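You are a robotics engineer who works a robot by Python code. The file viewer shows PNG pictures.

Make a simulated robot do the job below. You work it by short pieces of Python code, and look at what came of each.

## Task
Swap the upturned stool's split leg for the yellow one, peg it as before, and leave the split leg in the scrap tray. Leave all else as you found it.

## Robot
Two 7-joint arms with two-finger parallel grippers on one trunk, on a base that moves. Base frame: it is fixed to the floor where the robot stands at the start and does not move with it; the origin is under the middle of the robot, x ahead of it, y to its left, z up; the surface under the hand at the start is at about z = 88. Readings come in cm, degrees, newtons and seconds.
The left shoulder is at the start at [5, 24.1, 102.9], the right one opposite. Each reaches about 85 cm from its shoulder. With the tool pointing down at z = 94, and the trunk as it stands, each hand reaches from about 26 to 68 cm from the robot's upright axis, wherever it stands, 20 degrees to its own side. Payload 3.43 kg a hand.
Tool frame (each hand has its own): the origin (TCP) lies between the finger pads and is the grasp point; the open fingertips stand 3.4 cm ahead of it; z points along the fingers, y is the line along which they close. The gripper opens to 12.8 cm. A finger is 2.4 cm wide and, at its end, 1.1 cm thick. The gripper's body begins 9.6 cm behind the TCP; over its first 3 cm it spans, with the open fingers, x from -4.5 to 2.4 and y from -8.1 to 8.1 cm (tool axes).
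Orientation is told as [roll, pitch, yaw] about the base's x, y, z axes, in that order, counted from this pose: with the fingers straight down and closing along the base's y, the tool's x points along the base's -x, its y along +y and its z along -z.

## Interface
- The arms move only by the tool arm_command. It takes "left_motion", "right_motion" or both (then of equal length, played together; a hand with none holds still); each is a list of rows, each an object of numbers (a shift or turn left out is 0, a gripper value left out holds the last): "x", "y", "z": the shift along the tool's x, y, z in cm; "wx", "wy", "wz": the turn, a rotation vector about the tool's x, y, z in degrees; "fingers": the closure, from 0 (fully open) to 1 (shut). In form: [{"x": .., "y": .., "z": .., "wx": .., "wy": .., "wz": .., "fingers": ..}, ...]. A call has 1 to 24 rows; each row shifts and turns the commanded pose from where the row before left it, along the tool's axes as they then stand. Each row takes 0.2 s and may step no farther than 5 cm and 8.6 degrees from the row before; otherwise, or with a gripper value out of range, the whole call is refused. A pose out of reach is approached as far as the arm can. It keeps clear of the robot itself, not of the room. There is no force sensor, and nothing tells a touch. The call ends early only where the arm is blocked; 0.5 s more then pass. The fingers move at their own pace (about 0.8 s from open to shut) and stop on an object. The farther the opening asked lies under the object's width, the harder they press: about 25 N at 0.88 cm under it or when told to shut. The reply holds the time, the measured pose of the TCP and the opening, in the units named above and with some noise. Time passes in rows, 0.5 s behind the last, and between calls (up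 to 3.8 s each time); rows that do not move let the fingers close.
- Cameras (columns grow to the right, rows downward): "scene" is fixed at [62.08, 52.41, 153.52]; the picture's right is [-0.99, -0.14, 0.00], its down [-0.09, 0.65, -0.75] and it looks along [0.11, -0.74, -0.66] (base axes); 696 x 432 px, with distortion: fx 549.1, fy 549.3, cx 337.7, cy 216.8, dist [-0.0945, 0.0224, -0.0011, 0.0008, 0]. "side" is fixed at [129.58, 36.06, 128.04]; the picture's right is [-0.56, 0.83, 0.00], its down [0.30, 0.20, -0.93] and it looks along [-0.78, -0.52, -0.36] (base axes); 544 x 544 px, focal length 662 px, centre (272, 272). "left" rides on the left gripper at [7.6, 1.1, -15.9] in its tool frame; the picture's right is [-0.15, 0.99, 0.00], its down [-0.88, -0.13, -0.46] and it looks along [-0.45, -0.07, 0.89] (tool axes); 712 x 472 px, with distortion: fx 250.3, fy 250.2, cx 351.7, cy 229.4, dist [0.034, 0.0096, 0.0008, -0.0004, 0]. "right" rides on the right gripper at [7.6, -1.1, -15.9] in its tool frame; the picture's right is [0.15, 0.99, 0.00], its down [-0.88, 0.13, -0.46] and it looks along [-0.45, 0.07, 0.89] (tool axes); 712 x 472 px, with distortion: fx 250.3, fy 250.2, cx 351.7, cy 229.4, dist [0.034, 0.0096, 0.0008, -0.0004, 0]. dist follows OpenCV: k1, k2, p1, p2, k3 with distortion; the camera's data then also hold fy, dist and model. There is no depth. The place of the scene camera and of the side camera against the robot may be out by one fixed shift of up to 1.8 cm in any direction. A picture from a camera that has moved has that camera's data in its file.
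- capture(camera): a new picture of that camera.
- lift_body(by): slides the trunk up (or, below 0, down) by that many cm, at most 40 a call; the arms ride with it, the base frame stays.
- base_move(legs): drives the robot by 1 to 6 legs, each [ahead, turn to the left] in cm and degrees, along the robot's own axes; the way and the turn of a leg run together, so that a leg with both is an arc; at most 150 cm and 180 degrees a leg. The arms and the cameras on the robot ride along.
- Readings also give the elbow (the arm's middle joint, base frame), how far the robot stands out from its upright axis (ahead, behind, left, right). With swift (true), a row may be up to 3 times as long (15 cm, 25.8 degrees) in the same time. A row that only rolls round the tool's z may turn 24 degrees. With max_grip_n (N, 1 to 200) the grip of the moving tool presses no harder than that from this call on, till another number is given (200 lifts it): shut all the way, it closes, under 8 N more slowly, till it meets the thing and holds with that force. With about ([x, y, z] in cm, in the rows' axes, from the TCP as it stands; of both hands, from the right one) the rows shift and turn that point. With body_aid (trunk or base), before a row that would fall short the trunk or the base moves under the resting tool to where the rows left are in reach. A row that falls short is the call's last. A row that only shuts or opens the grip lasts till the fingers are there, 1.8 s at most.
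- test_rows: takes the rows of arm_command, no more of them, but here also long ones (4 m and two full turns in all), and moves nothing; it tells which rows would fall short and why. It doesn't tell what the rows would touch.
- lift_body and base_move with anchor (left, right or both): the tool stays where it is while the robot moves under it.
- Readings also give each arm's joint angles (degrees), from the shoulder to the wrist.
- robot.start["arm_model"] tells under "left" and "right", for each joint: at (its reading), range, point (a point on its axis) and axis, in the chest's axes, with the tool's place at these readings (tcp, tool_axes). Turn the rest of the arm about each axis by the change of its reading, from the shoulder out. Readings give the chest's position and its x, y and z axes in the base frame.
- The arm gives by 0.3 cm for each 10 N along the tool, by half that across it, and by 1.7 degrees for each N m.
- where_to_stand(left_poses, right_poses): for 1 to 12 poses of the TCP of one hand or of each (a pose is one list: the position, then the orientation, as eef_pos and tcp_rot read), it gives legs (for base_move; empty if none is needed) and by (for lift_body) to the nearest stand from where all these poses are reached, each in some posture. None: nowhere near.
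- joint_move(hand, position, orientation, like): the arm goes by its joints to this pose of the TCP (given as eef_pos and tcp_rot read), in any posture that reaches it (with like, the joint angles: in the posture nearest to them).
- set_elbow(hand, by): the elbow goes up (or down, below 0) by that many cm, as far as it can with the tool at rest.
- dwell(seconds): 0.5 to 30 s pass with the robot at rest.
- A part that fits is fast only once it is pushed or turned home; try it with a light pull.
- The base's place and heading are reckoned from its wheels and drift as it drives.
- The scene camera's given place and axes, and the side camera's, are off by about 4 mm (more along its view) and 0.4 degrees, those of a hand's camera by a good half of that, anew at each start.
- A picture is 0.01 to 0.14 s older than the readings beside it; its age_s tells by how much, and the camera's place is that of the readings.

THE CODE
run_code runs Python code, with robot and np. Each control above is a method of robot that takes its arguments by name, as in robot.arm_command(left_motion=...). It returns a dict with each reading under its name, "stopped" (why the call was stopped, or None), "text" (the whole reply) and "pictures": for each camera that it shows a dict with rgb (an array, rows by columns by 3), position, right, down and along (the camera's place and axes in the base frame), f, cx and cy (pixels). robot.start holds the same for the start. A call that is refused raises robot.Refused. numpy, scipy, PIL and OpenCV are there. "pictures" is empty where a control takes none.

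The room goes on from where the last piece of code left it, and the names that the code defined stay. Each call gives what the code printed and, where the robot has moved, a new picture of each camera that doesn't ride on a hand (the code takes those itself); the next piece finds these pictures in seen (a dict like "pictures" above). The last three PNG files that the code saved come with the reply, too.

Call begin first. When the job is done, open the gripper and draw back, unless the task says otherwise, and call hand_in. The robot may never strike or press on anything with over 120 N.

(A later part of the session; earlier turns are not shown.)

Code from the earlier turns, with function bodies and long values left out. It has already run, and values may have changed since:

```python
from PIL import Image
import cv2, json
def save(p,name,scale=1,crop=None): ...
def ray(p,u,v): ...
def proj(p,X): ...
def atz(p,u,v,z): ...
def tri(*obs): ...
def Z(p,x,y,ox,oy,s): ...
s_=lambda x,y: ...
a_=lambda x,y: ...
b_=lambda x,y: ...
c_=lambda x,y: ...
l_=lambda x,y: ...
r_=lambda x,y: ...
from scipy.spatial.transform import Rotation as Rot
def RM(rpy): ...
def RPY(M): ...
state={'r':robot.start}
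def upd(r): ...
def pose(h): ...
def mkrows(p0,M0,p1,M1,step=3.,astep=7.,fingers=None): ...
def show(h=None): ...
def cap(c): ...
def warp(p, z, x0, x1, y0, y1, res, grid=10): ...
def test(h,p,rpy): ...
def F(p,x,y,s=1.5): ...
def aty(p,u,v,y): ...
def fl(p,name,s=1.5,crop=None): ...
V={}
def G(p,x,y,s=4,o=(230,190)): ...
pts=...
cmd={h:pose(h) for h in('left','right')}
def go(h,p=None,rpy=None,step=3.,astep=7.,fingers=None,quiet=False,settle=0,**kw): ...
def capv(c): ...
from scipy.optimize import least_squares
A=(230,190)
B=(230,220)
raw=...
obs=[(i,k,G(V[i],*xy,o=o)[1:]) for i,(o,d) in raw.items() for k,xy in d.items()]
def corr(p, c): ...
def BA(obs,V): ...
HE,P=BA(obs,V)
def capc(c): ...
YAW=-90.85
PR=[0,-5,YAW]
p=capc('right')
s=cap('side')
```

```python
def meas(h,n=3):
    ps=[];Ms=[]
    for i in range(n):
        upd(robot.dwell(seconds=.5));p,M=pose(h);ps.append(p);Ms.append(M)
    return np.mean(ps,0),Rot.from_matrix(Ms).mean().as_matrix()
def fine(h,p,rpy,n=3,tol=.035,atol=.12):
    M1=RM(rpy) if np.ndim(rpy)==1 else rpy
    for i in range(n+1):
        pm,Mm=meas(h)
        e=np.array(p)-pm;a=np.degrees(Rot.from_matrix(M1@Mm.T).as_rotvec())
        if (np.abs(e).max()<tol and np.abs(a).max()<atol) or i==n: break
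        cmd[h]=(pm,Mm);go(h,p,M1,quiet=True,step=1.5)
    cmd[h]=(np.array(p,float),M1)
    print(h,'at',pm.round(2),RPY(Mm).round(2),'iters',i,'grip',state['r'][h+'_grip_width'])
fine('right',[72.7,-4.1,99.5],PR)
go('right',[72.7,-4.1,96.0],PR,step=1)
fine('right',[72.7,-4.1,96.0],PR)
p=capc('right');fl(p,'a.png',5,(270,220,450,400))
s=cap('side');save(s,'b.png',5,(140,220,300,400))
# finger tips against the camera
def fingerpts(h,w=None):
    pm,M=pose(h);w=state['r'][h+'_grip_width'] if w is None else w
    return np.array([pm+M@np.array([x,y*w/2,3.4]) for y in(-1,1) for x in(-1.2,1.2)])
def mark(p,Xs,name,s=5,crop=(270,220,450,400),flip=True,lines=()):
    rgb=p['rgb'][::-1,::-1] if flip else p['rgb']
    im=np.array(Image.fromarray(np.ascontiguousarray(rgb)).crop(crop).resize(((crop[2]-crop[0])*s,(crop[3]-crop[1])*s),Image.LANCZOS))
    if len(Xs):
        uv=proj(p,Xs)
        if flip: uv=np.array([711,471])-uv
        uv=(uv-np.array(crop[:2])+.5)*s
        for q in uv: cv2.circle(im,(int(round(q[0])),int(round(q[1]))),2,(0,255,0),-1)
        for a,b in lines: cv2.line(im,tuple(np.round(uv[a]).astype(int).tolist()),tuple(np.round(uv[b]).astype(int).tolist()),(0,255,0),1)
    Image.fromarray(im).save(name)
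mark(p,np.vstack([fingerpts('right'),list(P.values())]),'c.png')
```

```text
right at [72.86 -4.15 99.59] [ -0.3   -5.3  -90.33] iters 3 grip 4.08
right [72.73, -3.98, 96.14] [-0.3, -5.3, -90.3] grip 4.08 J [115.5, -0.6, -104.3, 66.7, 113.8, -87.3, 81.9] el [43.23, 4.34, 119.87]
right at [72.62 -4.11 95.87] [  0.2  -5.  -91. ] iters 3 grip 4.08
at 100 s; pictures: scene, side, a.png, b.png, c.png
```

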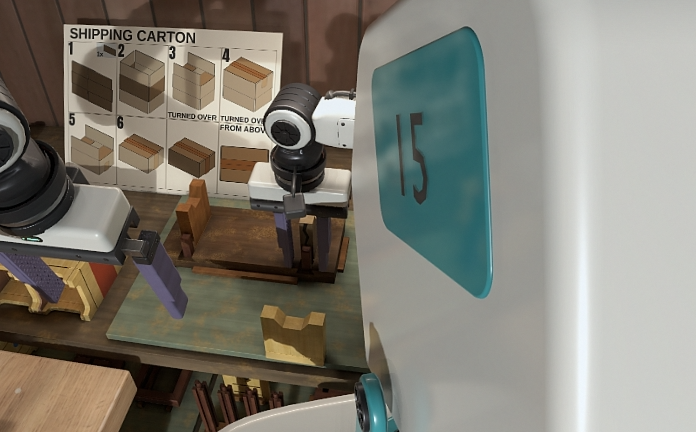

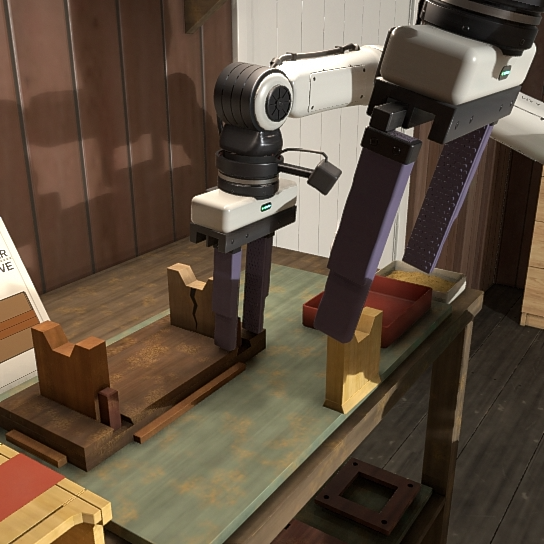

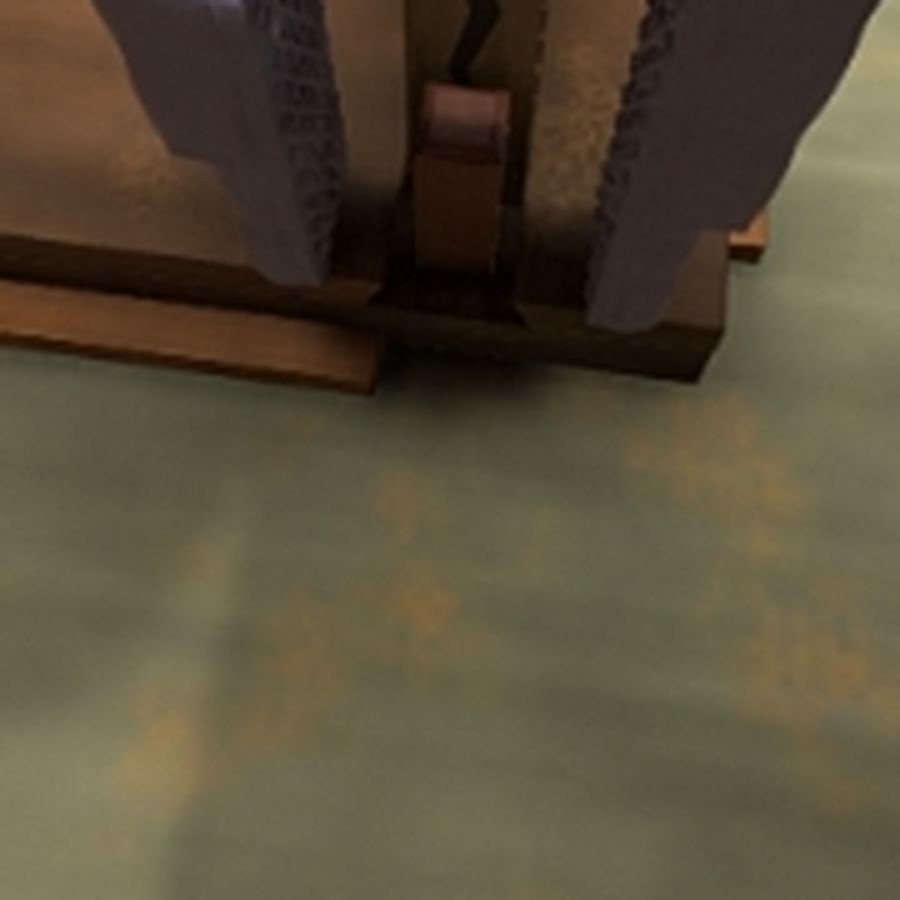

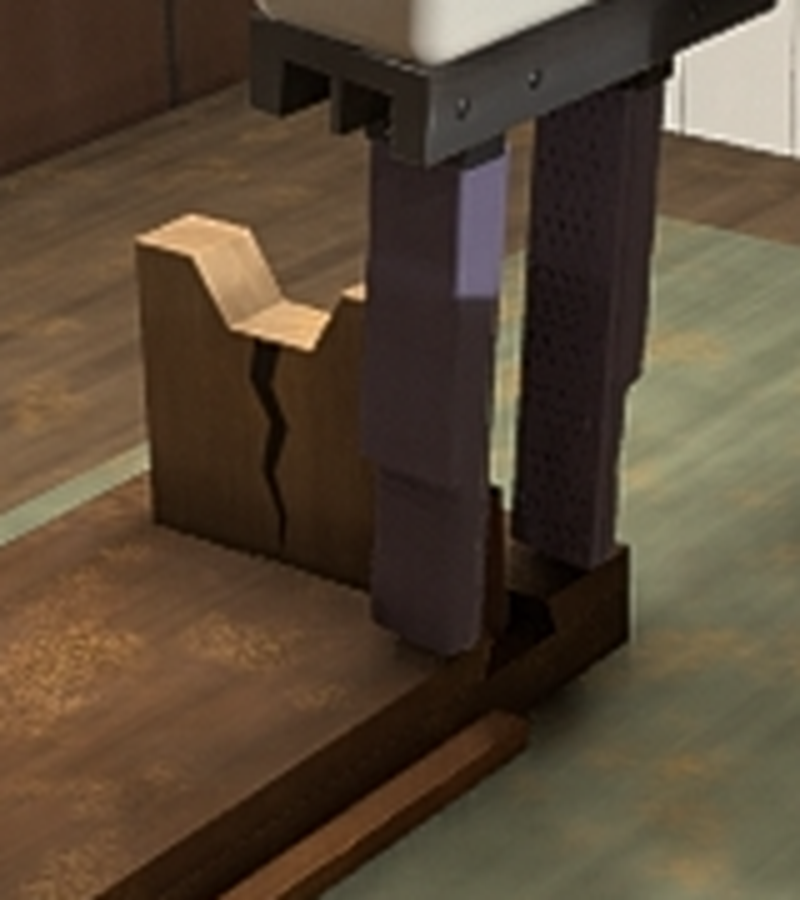

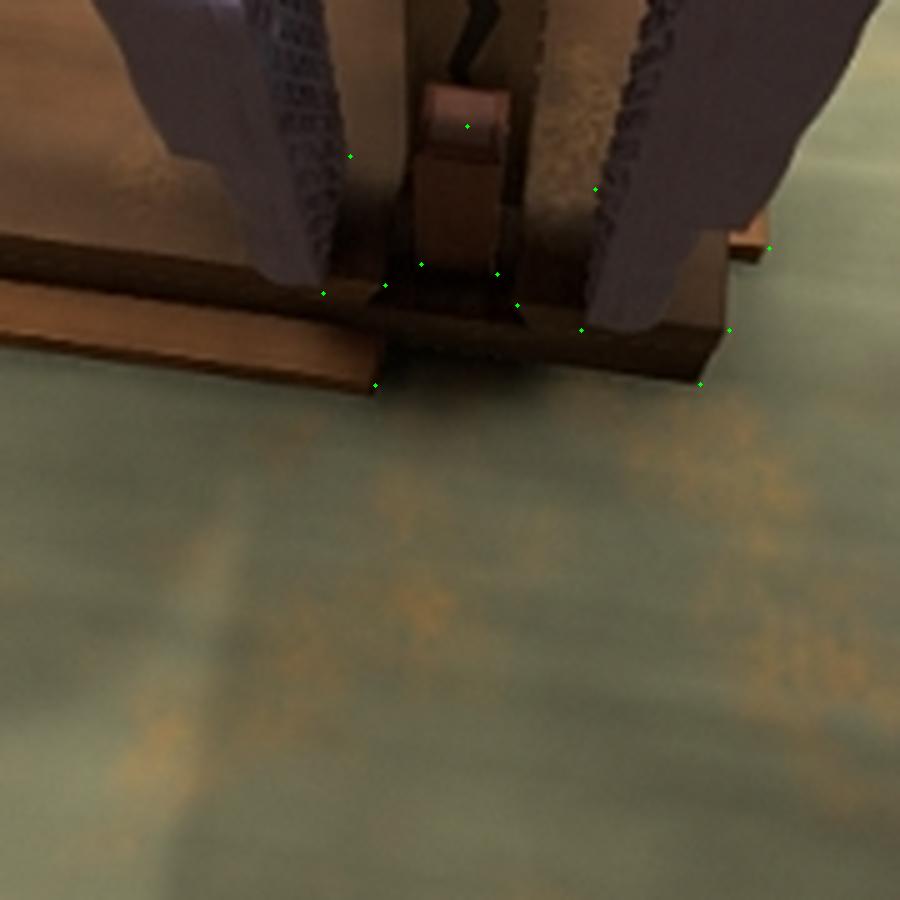

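```python
def grip(h,f,**kw):
    r=upd(robot.arm_command(**{h+'_motion':[dict(fingers=f)]},**kw));upd(robot.dwell(seconds=.5));show(h);return r
def rel(h,d,step=1.,**kw):
    return go(h,cmd[h][0]+np.array(d,float),step=step,**kw)
SD0=cap('side');SC0=cap('scene')
grip('right',.86)
grip('right',1)
PEG0=meas('right');print(PEG0[0],RPY(PEG0[1]));PEG0cmd=cmd['right']
PG0=capc('right');fl(PG0,'a.png',5,(270,220,450,400))
rel('right',[0,0,.6],step=.15,settle=.5)
p=capc('right');fl(p,'b.png',5,(270,220,450,400))
s=cap('side');save(s,'c.png',5,(140,220,300,400))
```

```text
right [72.67, -4.02, 95.89] [0.0, -5.0, -90.8] grip 1.77 J [115.1, -0.4, -104.3, 66.7, 113.7, -87.1, 82.2] el [43.31, 4.13, 119.63]
right [72.76, -4.17, 96.02] [0.1, -5.0, -90.7] grip 1.2 J [115.1, -0.4, -104.2, 66.6, 113.6, -87.1, 82.2] el [43.31, 4.13, 119.63]
[72.76 -4.17 96.02] [  0.1         -5.03333333 -90.7       ]
right [72.67, -4.13, 96.43] [-0.1, -4.8, -90.6] grip 1.2 J [115.3, -0.6, -103.9, 65.8, 113.9, -87.9, 81.8] el [43.38, 4.32, 119.92]
at 105 s; pictures: scene, side, a.png, b.png, c.png
```

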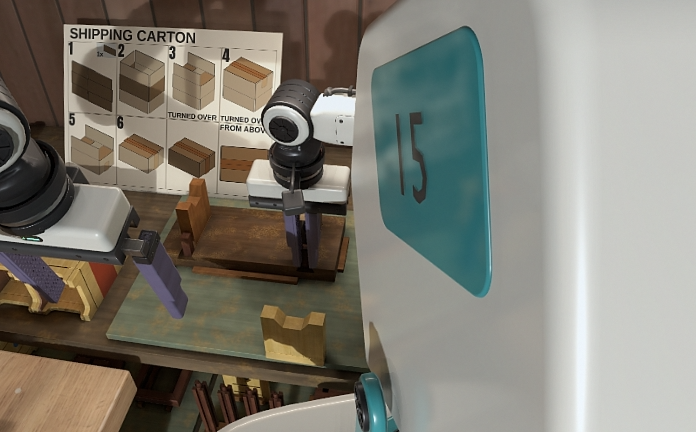

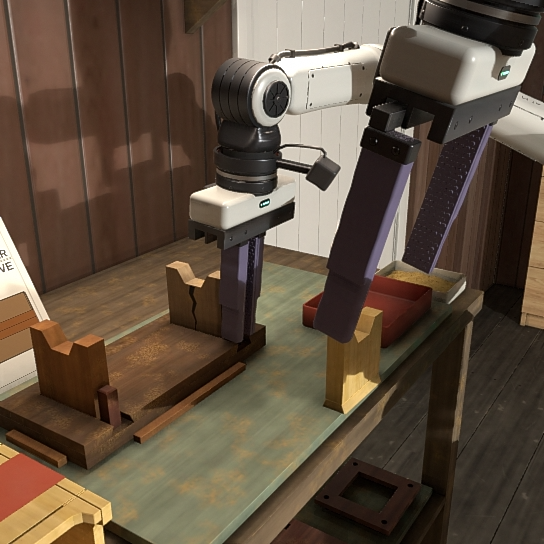

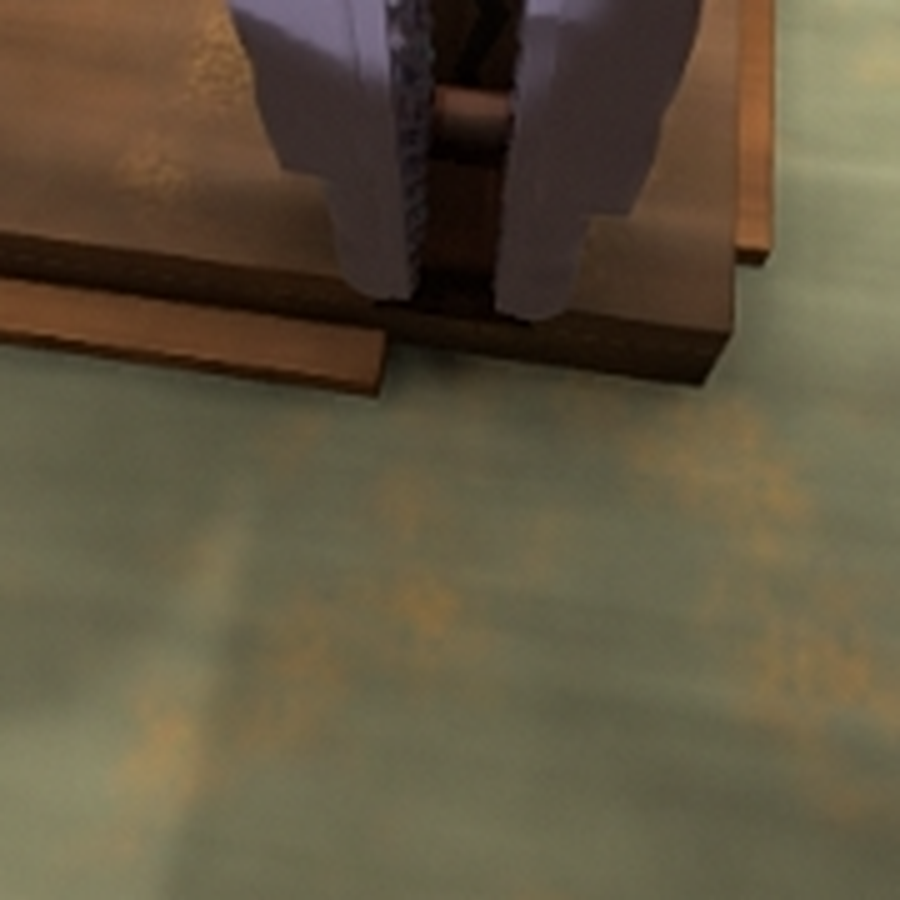

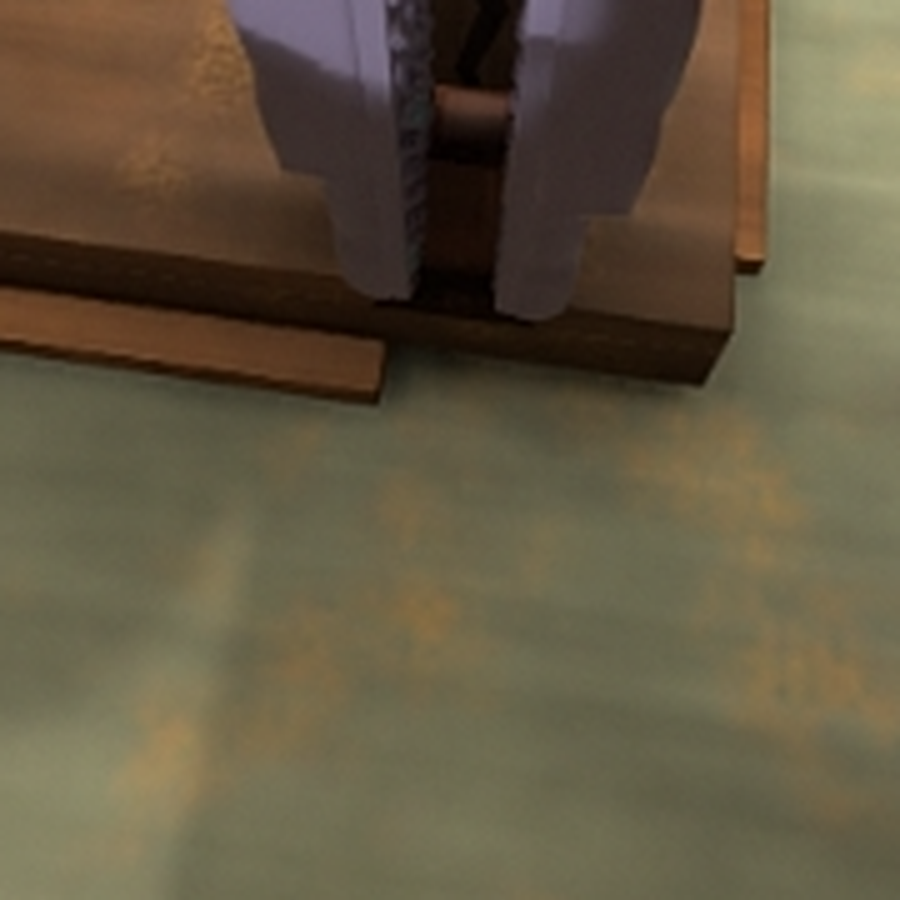

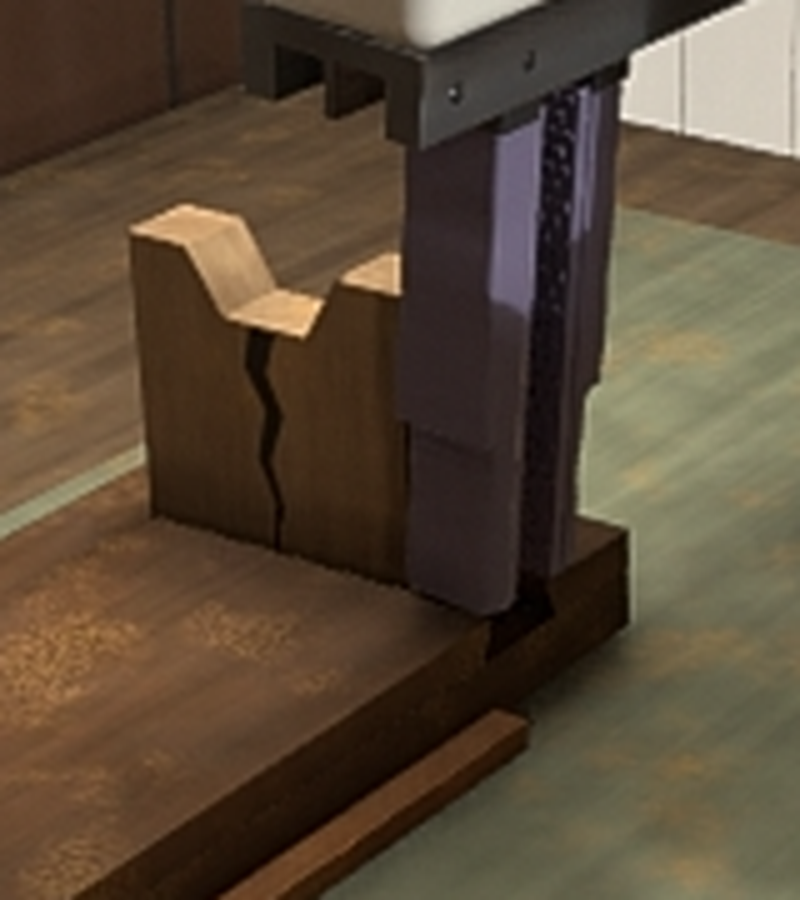

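```python
rel('right',[0,0,-.6],step=.15,settle=.5)
def meas(h,n=6):
    ps=[];Ms=[]
    for i in range(n):
        upd(robot.arm_command(**{h+'_motion':[dict(x=0.)]}));p,M=pose(h);ps.append(p);Ms.append(M)
    meas.last=np.array(ps)
    return np.mean(ps,0),Rot.from_matrix(Ms).mean().as_matrix()
m=meas('right',8);print(meas.last,m[0],RPY(m[1]))
HL=[0,-22,-180]
go('left',[90,8,110],HL,fingers=.76)
test('left',[86,-7.3,104],HL)
go('left',[87,-7.3,106],HL,settle=.5)
p=capc('left');fl(p,'a.png')
print(state['r']['text'])
```

```text
right [72.81, -4.19, 95.91] [0.0, -5.0, -90.5] grip 1.2 J [114.9, -0.3, -103.9, 66.6, 113.5, -87.2, 82.1] el [43.44, 4.32, 119.42]
[[72.81 -4.19 95.91]
 [72.81 -4.19 95.91]
 [72.81 -4.19 95.91]
 [72.81 -4.19 95.91]
 [72.81 -4.19 95.91]
 [72.81 -4.19 95.91]
 [72.81 -4.19 95.91]
 [72.81 -4.19 95.91]] [72.81 -4.19 95.91] [  0.   -5.  -90.5]
left [89.85, 7.98, 109.99] [-0.1, -21.8, 179.8] grip 3.08 J [120.0, 48.2, -88.6, 80.0, 128.7, -108.2, -63.7] el [105.07, 34.05, 118.21]
every row is in reach
left [86.77, -7.15, 105.96] [0.1, -21.7, 180.0] grip 3.08 J [111.1, 18.3, -90.6, 37.1, 120.4, -107.4, -80.6] el [94.52, 21.01, 117.61]
time_s: 114.3
left_eef_pos: [86.77, -7.15, 105.96]
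left_tcp_rot: [0.1, -21.7, 180.0]
left_grip_width: 3.08
left_joint angles: [111.1, 18.3, -90.6, 37.1, 120.4, -107.4, -80.6]
left_elbow: [94.52, 21.01, 117.61]
right_eef_pos: [72.8, -4.19, 95.91]
right_tcp_rot: [0.0, -5.0, -90.5]
right_grip_width: 1.2
right_joint angles: [115.1, -0.2, -103.9, 66.5, 113.5, -87.3, 82.0]
right_elbow: [43.36, 4.23, 119.52]
trunk travel left (down, up): [-23.9, 16.2]
robot x, y, heading: [54.02, 42.64, -72.2]
stands out: [66.0, 28.0, 37.6, 29.4]
chest position: [54.07, 42.58, 106.82]
chest axes: [[0.3076, -0.9515, 0.0], [0.9515, 0.3076, -0.0003], [0.0003, 0.0001, 1.0]]
at 114 s; pictures: scene, side, a.png
```

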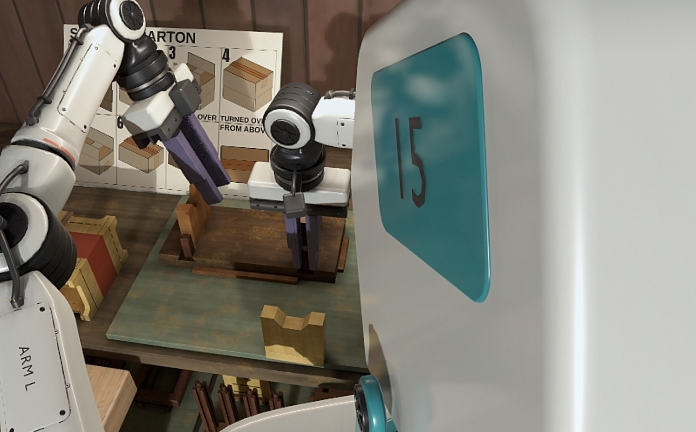

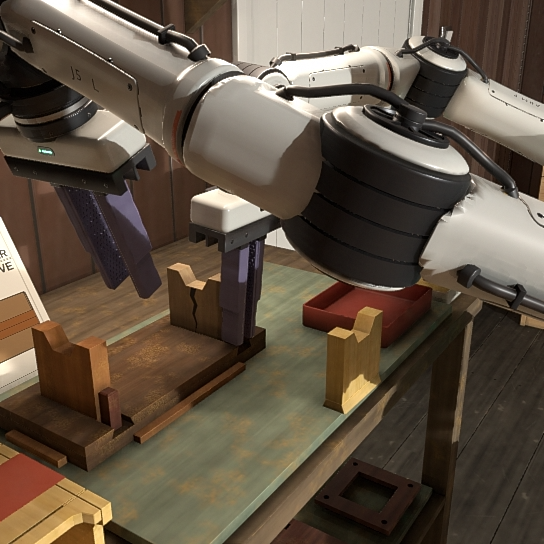

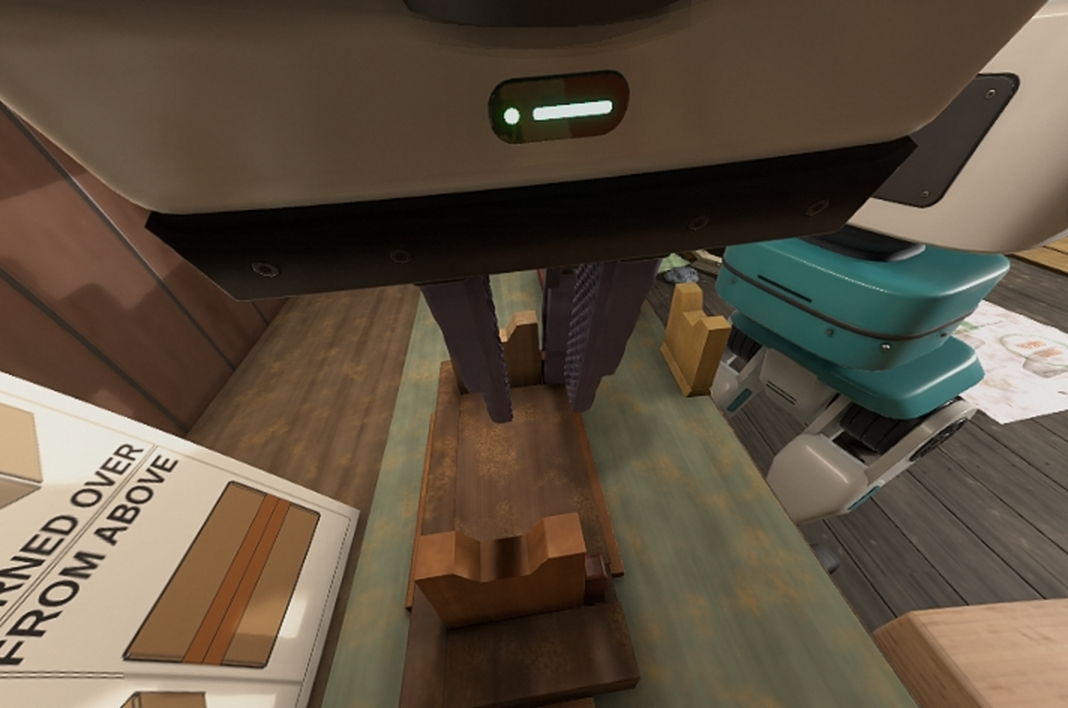

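```python
go('left',[84.6,-7.4,99],HL,step=1.5,settle=.5)
go('left',[84.0,-7.4,96.4],HL,step=.7,settle=.5)
for i in range(6):
    rel('left',[0,0,-.2],quiet=True);print(cmd['left'][0].round(2),state['r']['left_eef_pos'],state['r']['left_tcp_rot'])
p=capc('left');fl(p,'a.png',4,(250,170,450,370))
s=cap('side');save(s,'b.png',4,(60,180,300,420))
```

```text
left [84.61, -7.37, 99.08] [0.1, -21.7, 180.0] grip 3.08 J [105.9, 23.6, -93.4, 52.3, 121.2, -96.3, -75.4] el [97.26, 22.24, 114.58]
left [84.02, -7.42, 96.49] [0.1, -21.7, 180.0] grip 3.08 J [103.3, 24.6, -93.3, 55.6, 119.9, -93.2, -74.3] el [97.56, 21.75, 113.68]
[84.  -7.4 96.2] [84.05, -7.36, 96.35] [0.2, -21.7, 180.0]
[84.  -7.4 96. ] [83.95, -7.39, 96.09] [0.1, -21.7, 180.0]
[84.  -7.4 95.8] [83.9, -7.36, 95.9] [0.1, -21.7, 180.0]
[84.  -7.4 95.6] [84.03, -7.32, 95.73] [0.1, -21.7, 180.0]
[84.  -7.4 95.4] [84.04, -7.31, 95.73] [0.2, -21.8, 180.0]
[84.  -7.4 95.2] [84.04, -7.31, 95.73] [0.2, -21.8, 180.0]
at 121 s; pictures: scene, side, a.png, b.png
```

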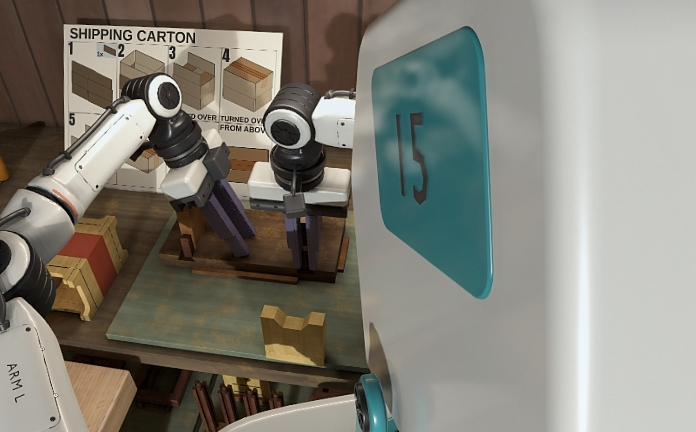

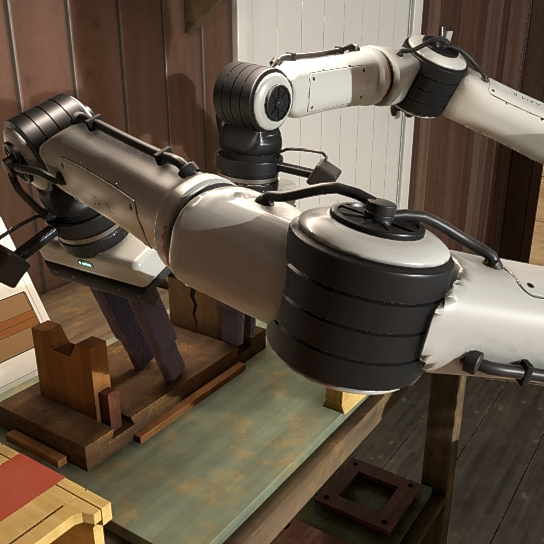

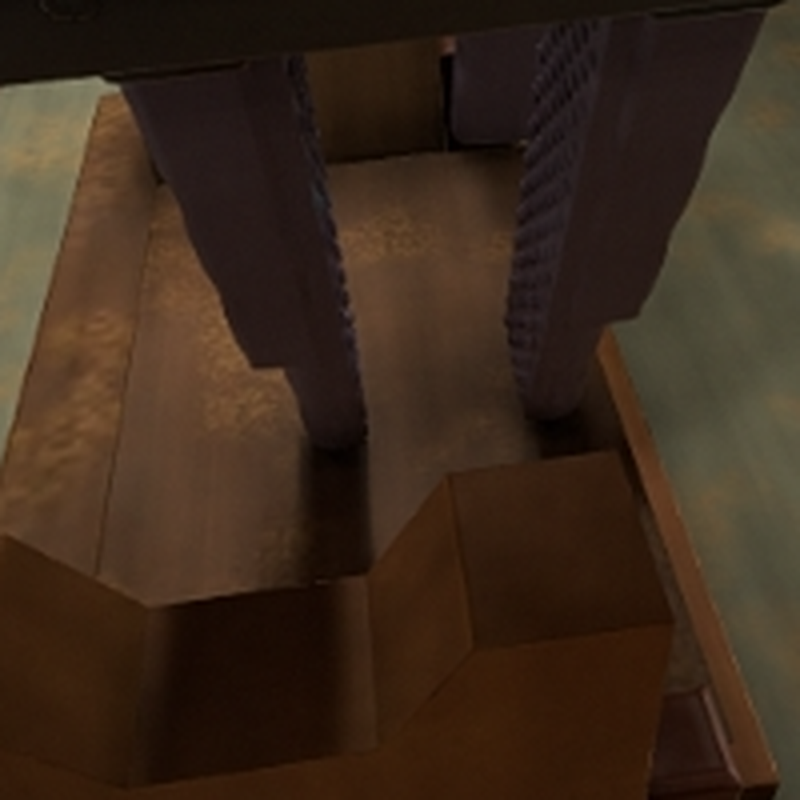

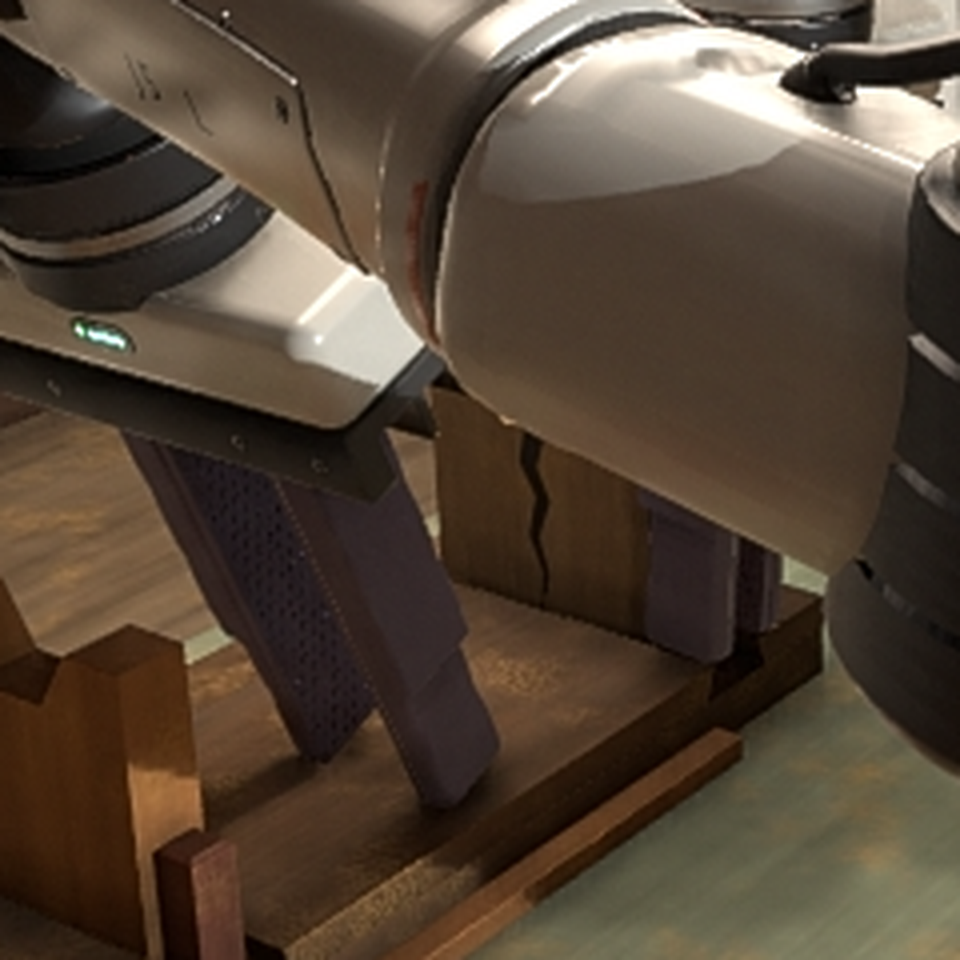

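```python
PEG1=pose('right');print(cmd['right'][0],PEG1[0])
for i in range(5):
    rel('right',[0,0,.2],quiet=True);r=state['r'];print(cmd['right'][0].round(2),r['right_eef_pos'],r['right_tcp_rot'],r['right_grip_width'],'L',r['left_eef_pos'])
p=capc('right');fl(p,'a.png',5,(270,220,450,400))
p=capc('left');fl(p,'b.png',4,(250,170,450,370))
```

```text
[72.7 -4.1 96. ] [72.8  -4.18 95.91]
[72.7 -4.1 96.2] [72.81, -4.18, 95.91] [0.0, -5.0, -90.5] 1.2 L [84.04, -7.32, 95.73]
[72.7 -4.1 96.4] [72.82, -4.19, 95.91] [-0.1, -5.0, -90.5] 1.2 L [84.04, -7.32, 95.73]
[72.7 -4.1 96.6] [72.7, -4.17, 96.27] [-0.1, -4.9, -90.7] 1.2 L [83.94, -7.29, 95.81]
[72.7 -4.1 96.8] [72.89, -4.15, 96.31] [-0.1, -4.9, -90.7] 1.19 L [84.12, -7.26, 95.86]
[72.7 -4.1 97. ] [72.79, -4.24, 96.58] [-0.1, -4.9, -90.7] 1.19 L [84.13, -7.31, 95.98]
at 123 s; pictures: scene, side, a.png, b.png
```

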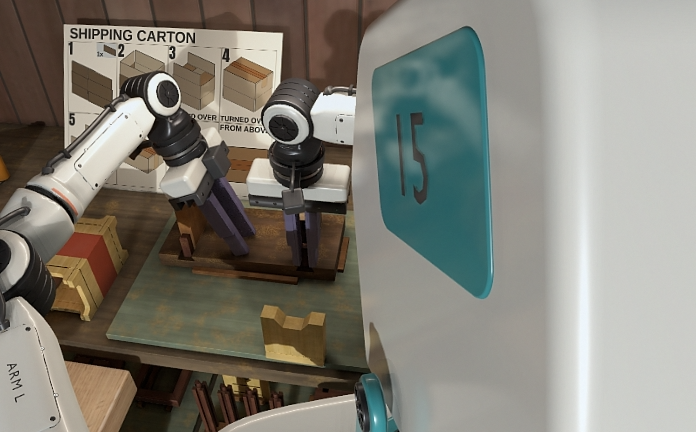

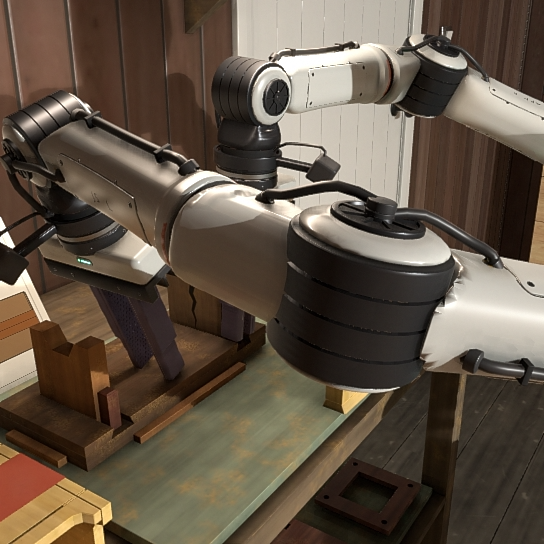

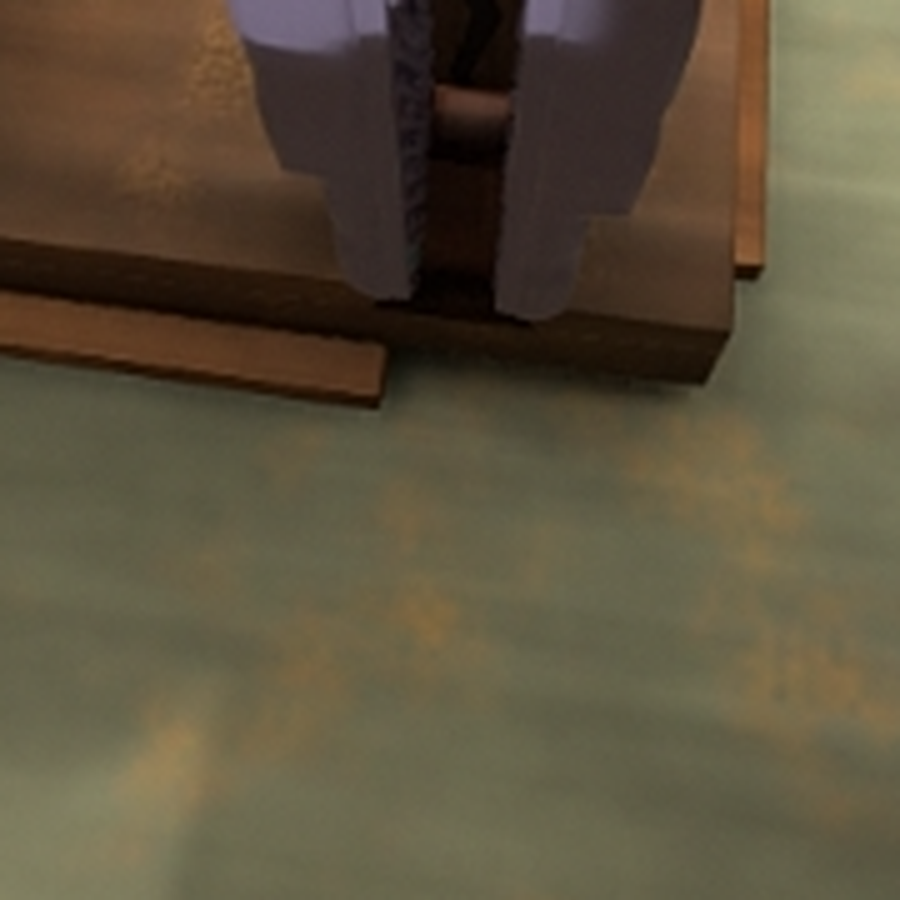

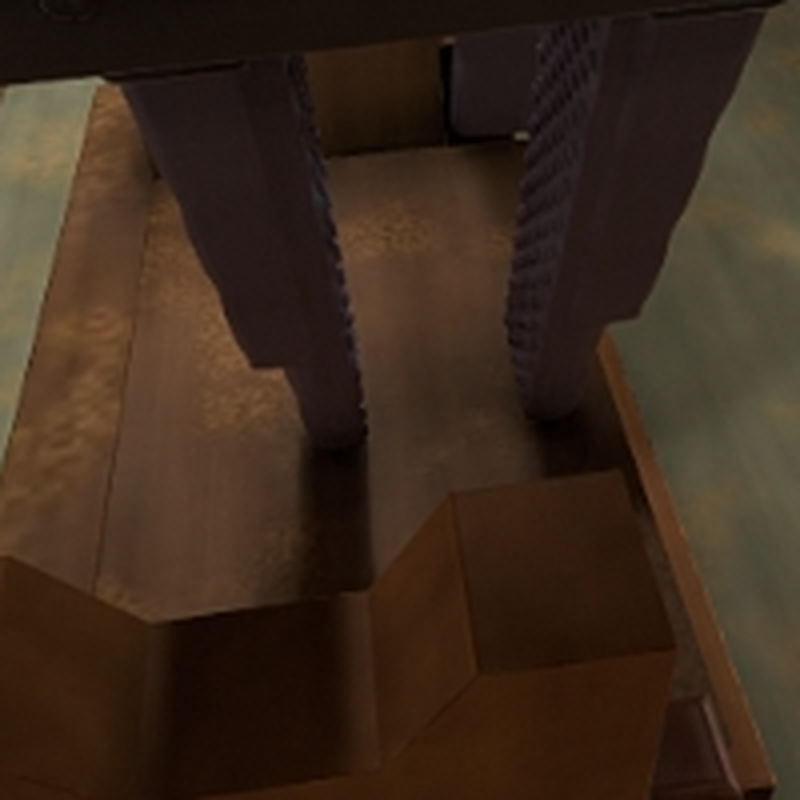

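```python
def st():
    r=state['r'];print('R',cmd['right'][0].round(2),r['right_eef_pos'],r['right_tcp_rot'],r['right_grip_width'],'L',cmd['left'][0].round(2),r['left_eef_pos'],r['left_tcp_rot'])
for i in range(4):
    rel('left',[0,0,-.15],quiet=True);st()
p=capc('right');fl(p,'a.png',5,(270,220,450,400))
p=capc('left');fl(p,'b.png',4,(250,170,450,370))
```

```text
R [72.7 -4.1 97. ] [72.79, -4.24, 96.58] [-0.1, -4.9, -90.7] 1.19 L [84.   -7.4  95.05] [84.01, -7.38, 95.98] [0.2, -21.8, 180.0]
R [72.7 -4.1 97. ] [72.78, -4.23, 96.6] [-0.1, -5.0, -90.7] 1.19 L [84.  -7.4 94.9] [84.01, -7.38, 95.98] [0.2, -21.8, 180.0]
R [72.7 -4.1 97. ] [72.78, -4.22, 96.61] [-0.1, -5.1, -90.8] 1.19 L [84.   -7.4  94.75] [84.01, -7.38, 95.96] [0.2, -21.8, 180.0]
R [72.7 -4.1 97. ] [72.7, -4.06, 97.17] [0.2, -5.2, -90.8] 1.19 L [84.  -7.4 94.6] [84.09, -7.35, 95.67] [0.1, -21.8, 179.9]
at 125 s; pictures: scene, side, a.png, b.png
```

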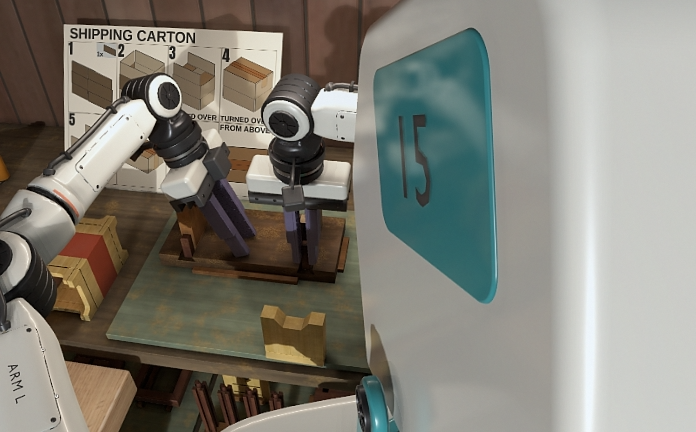

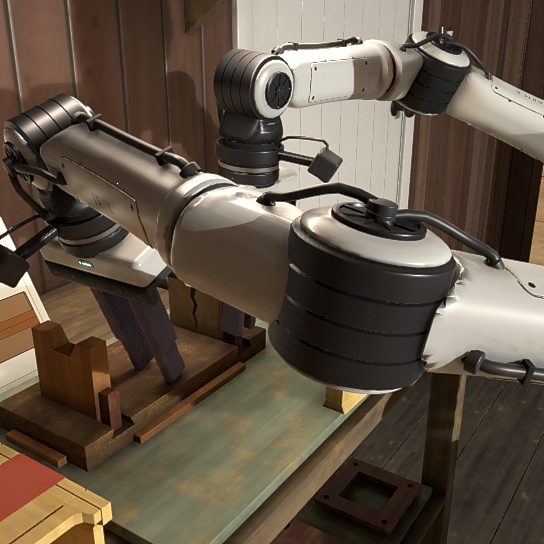

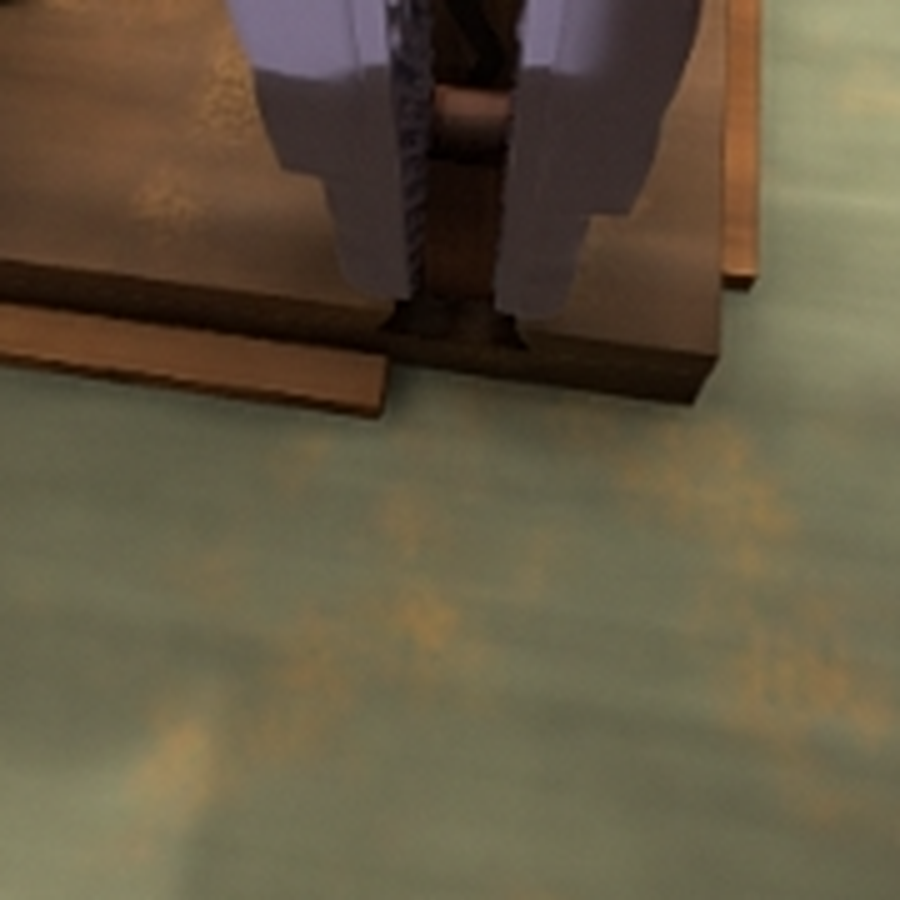

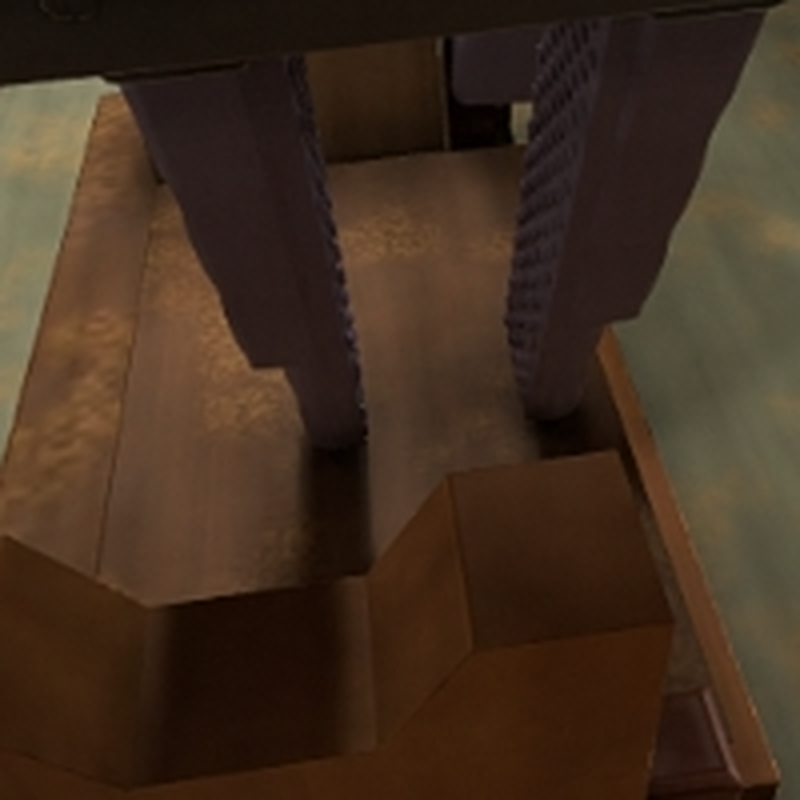

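```python
rel('left',[0,0,.5],step=.25,quiet=True);st()
rel('right',[0,0,1],step=.25,quiet=True);st()
rel('right',[0,0.2,2.2],step=.5,quiet=True);st()
p=capc('right');fl(p,'a.png',5,(270,220,450,400))
rel('left',[0,0,1],step=.5,quiet=True);st()
go('left',[87,-7.4,104],HL,step=2)
p=capc('left');fl(p,'b.png',6,(290,150,430,290))
```

```text
R [72.7 -4.1 97. ] [72.72, -4.16, 96.99] [-0.2, -5.2, -90.8] 1.19 L [84.  -7.4 95.1] [84.09, -7.36, 95.68] [0.0, -21.7, 180.0]
R [72.7 -4.1 98. ] [72.61, -4.1, 98.02] [-0.2, -5.0, -90.7] 1.19 L [84.  -7.4 95.1] [84.08, -7.36, 95.68] [-0.1, -21.7, 180.0]
R [ 72.7  -3.9 100.2] [72.55, -3.98, 100.12] [-0.2, -5.1, -90.8] 1.19 L [84.  -7.4 95.1] [84.08, -7.36, 95.68] [0.0, -21.8, 180.0]
R [ 72.7  -3.9 100.2] [72.55, -3.99, 100.13] [-0.2, -5.0, -90.8] 1.19 L [84.  -7.4 96.1] [83.94, -7.47, 96.21] [0.1, -21.8, 180.0]
left [86.91, -7.33, 104.08] [0.0, -21.8, 180.0] grip 3.08 J [109.0, 20.3, -90.3, 41.0, 119.7, -104.8, -79.8] el [95.64, 21.45, 116.74]
at 131 s; pictures: scene, side, a.png, b.png
```

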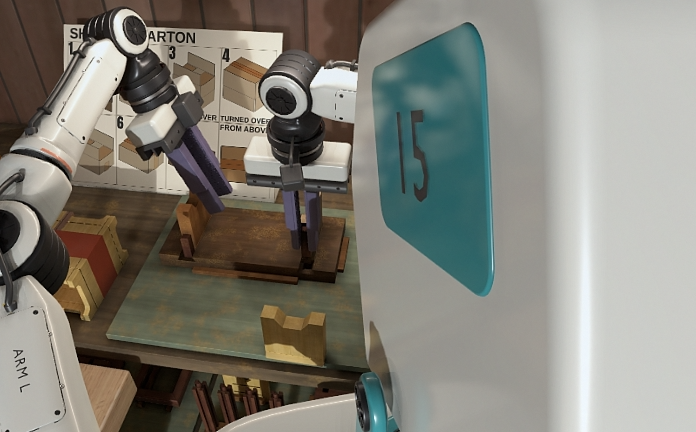

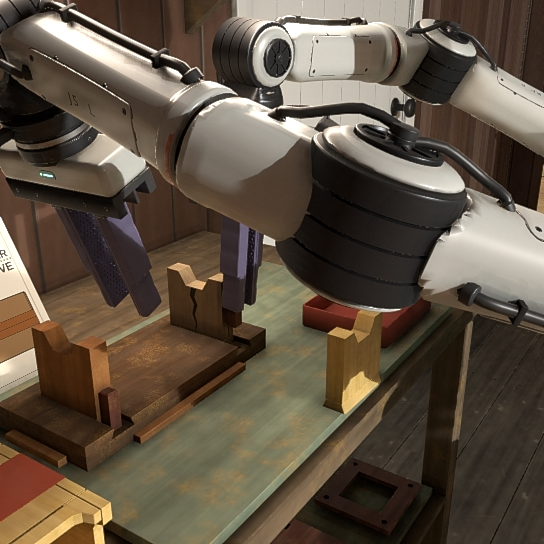

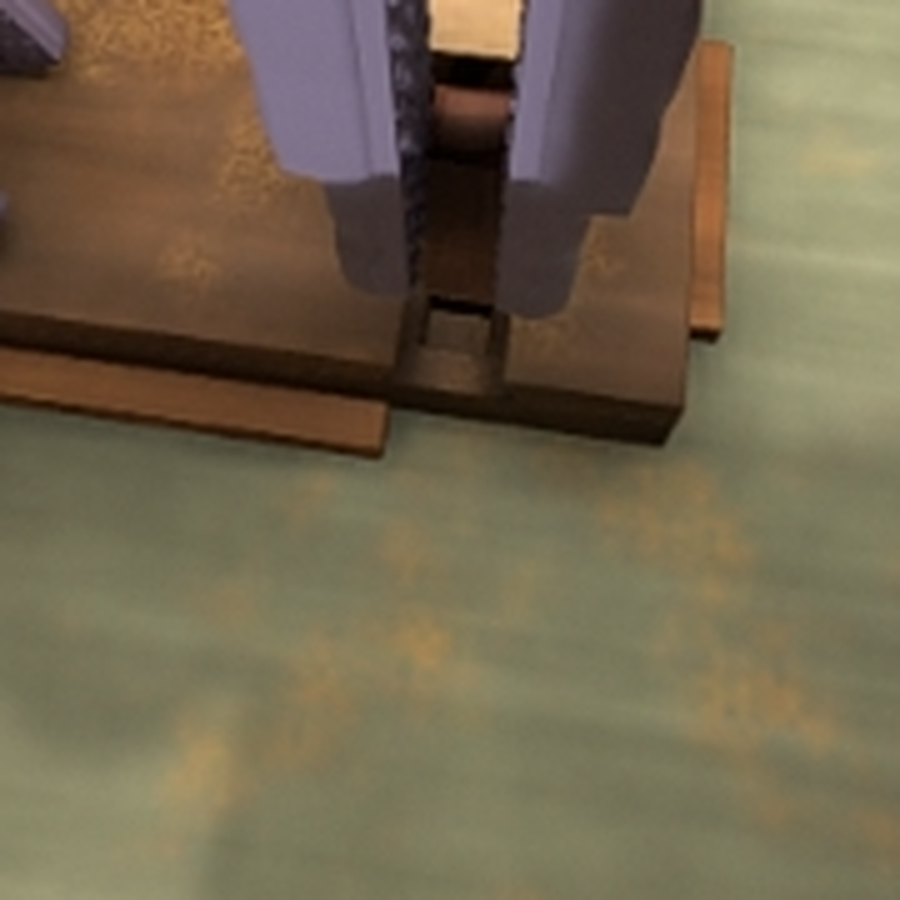

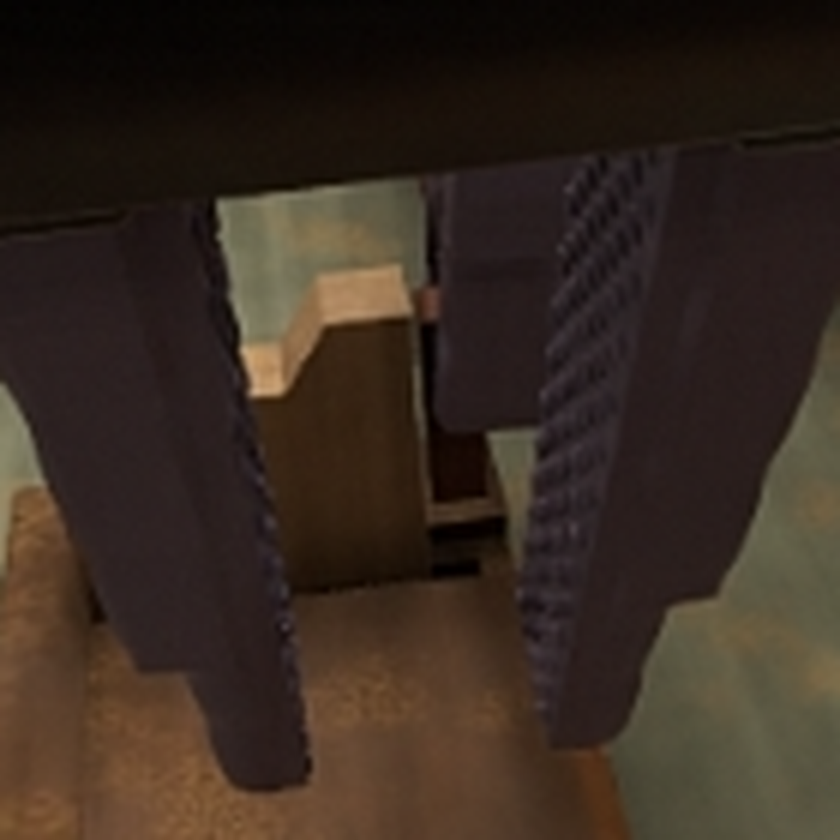

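```python
go('right',[72.7,-1.5,102],PR,step=1.5,quiet=True)
go('right',[62,-2,106],[0,-10,-80],quiet=True)
go('right',[36,-1,108],[0,-15,-75])
LR=[0,-10,YAW]
go('left',[82,-7,106],[0,-15,-130],quiet=True,fingers=.6)
go('left',[72.65,-8.5,105],LR,settle=.5)
V[14]=capc('left');mark(V[14],list(P.values()),'a.png',5,(270,200,450,380))
```

```text
right [35.89, -1.02, 107.91] [0.0, -14.8, -75.2] grip 1.19 J [139.7, 67.5, -96.8, 117.6, 113.6, -106.6, 55.6] el [8.97, 13.36, 117.22]
left [72.6, -8.37, 104.95] [0.2, -10.0, -90.8] grip 5.07 J [123.9, 6.5, -106.1, 61.9, 119.2, -88.2, 33.6] el [87.96, 20.89, 123.85]
at 140 s; pictures: scene, side, a.png
```

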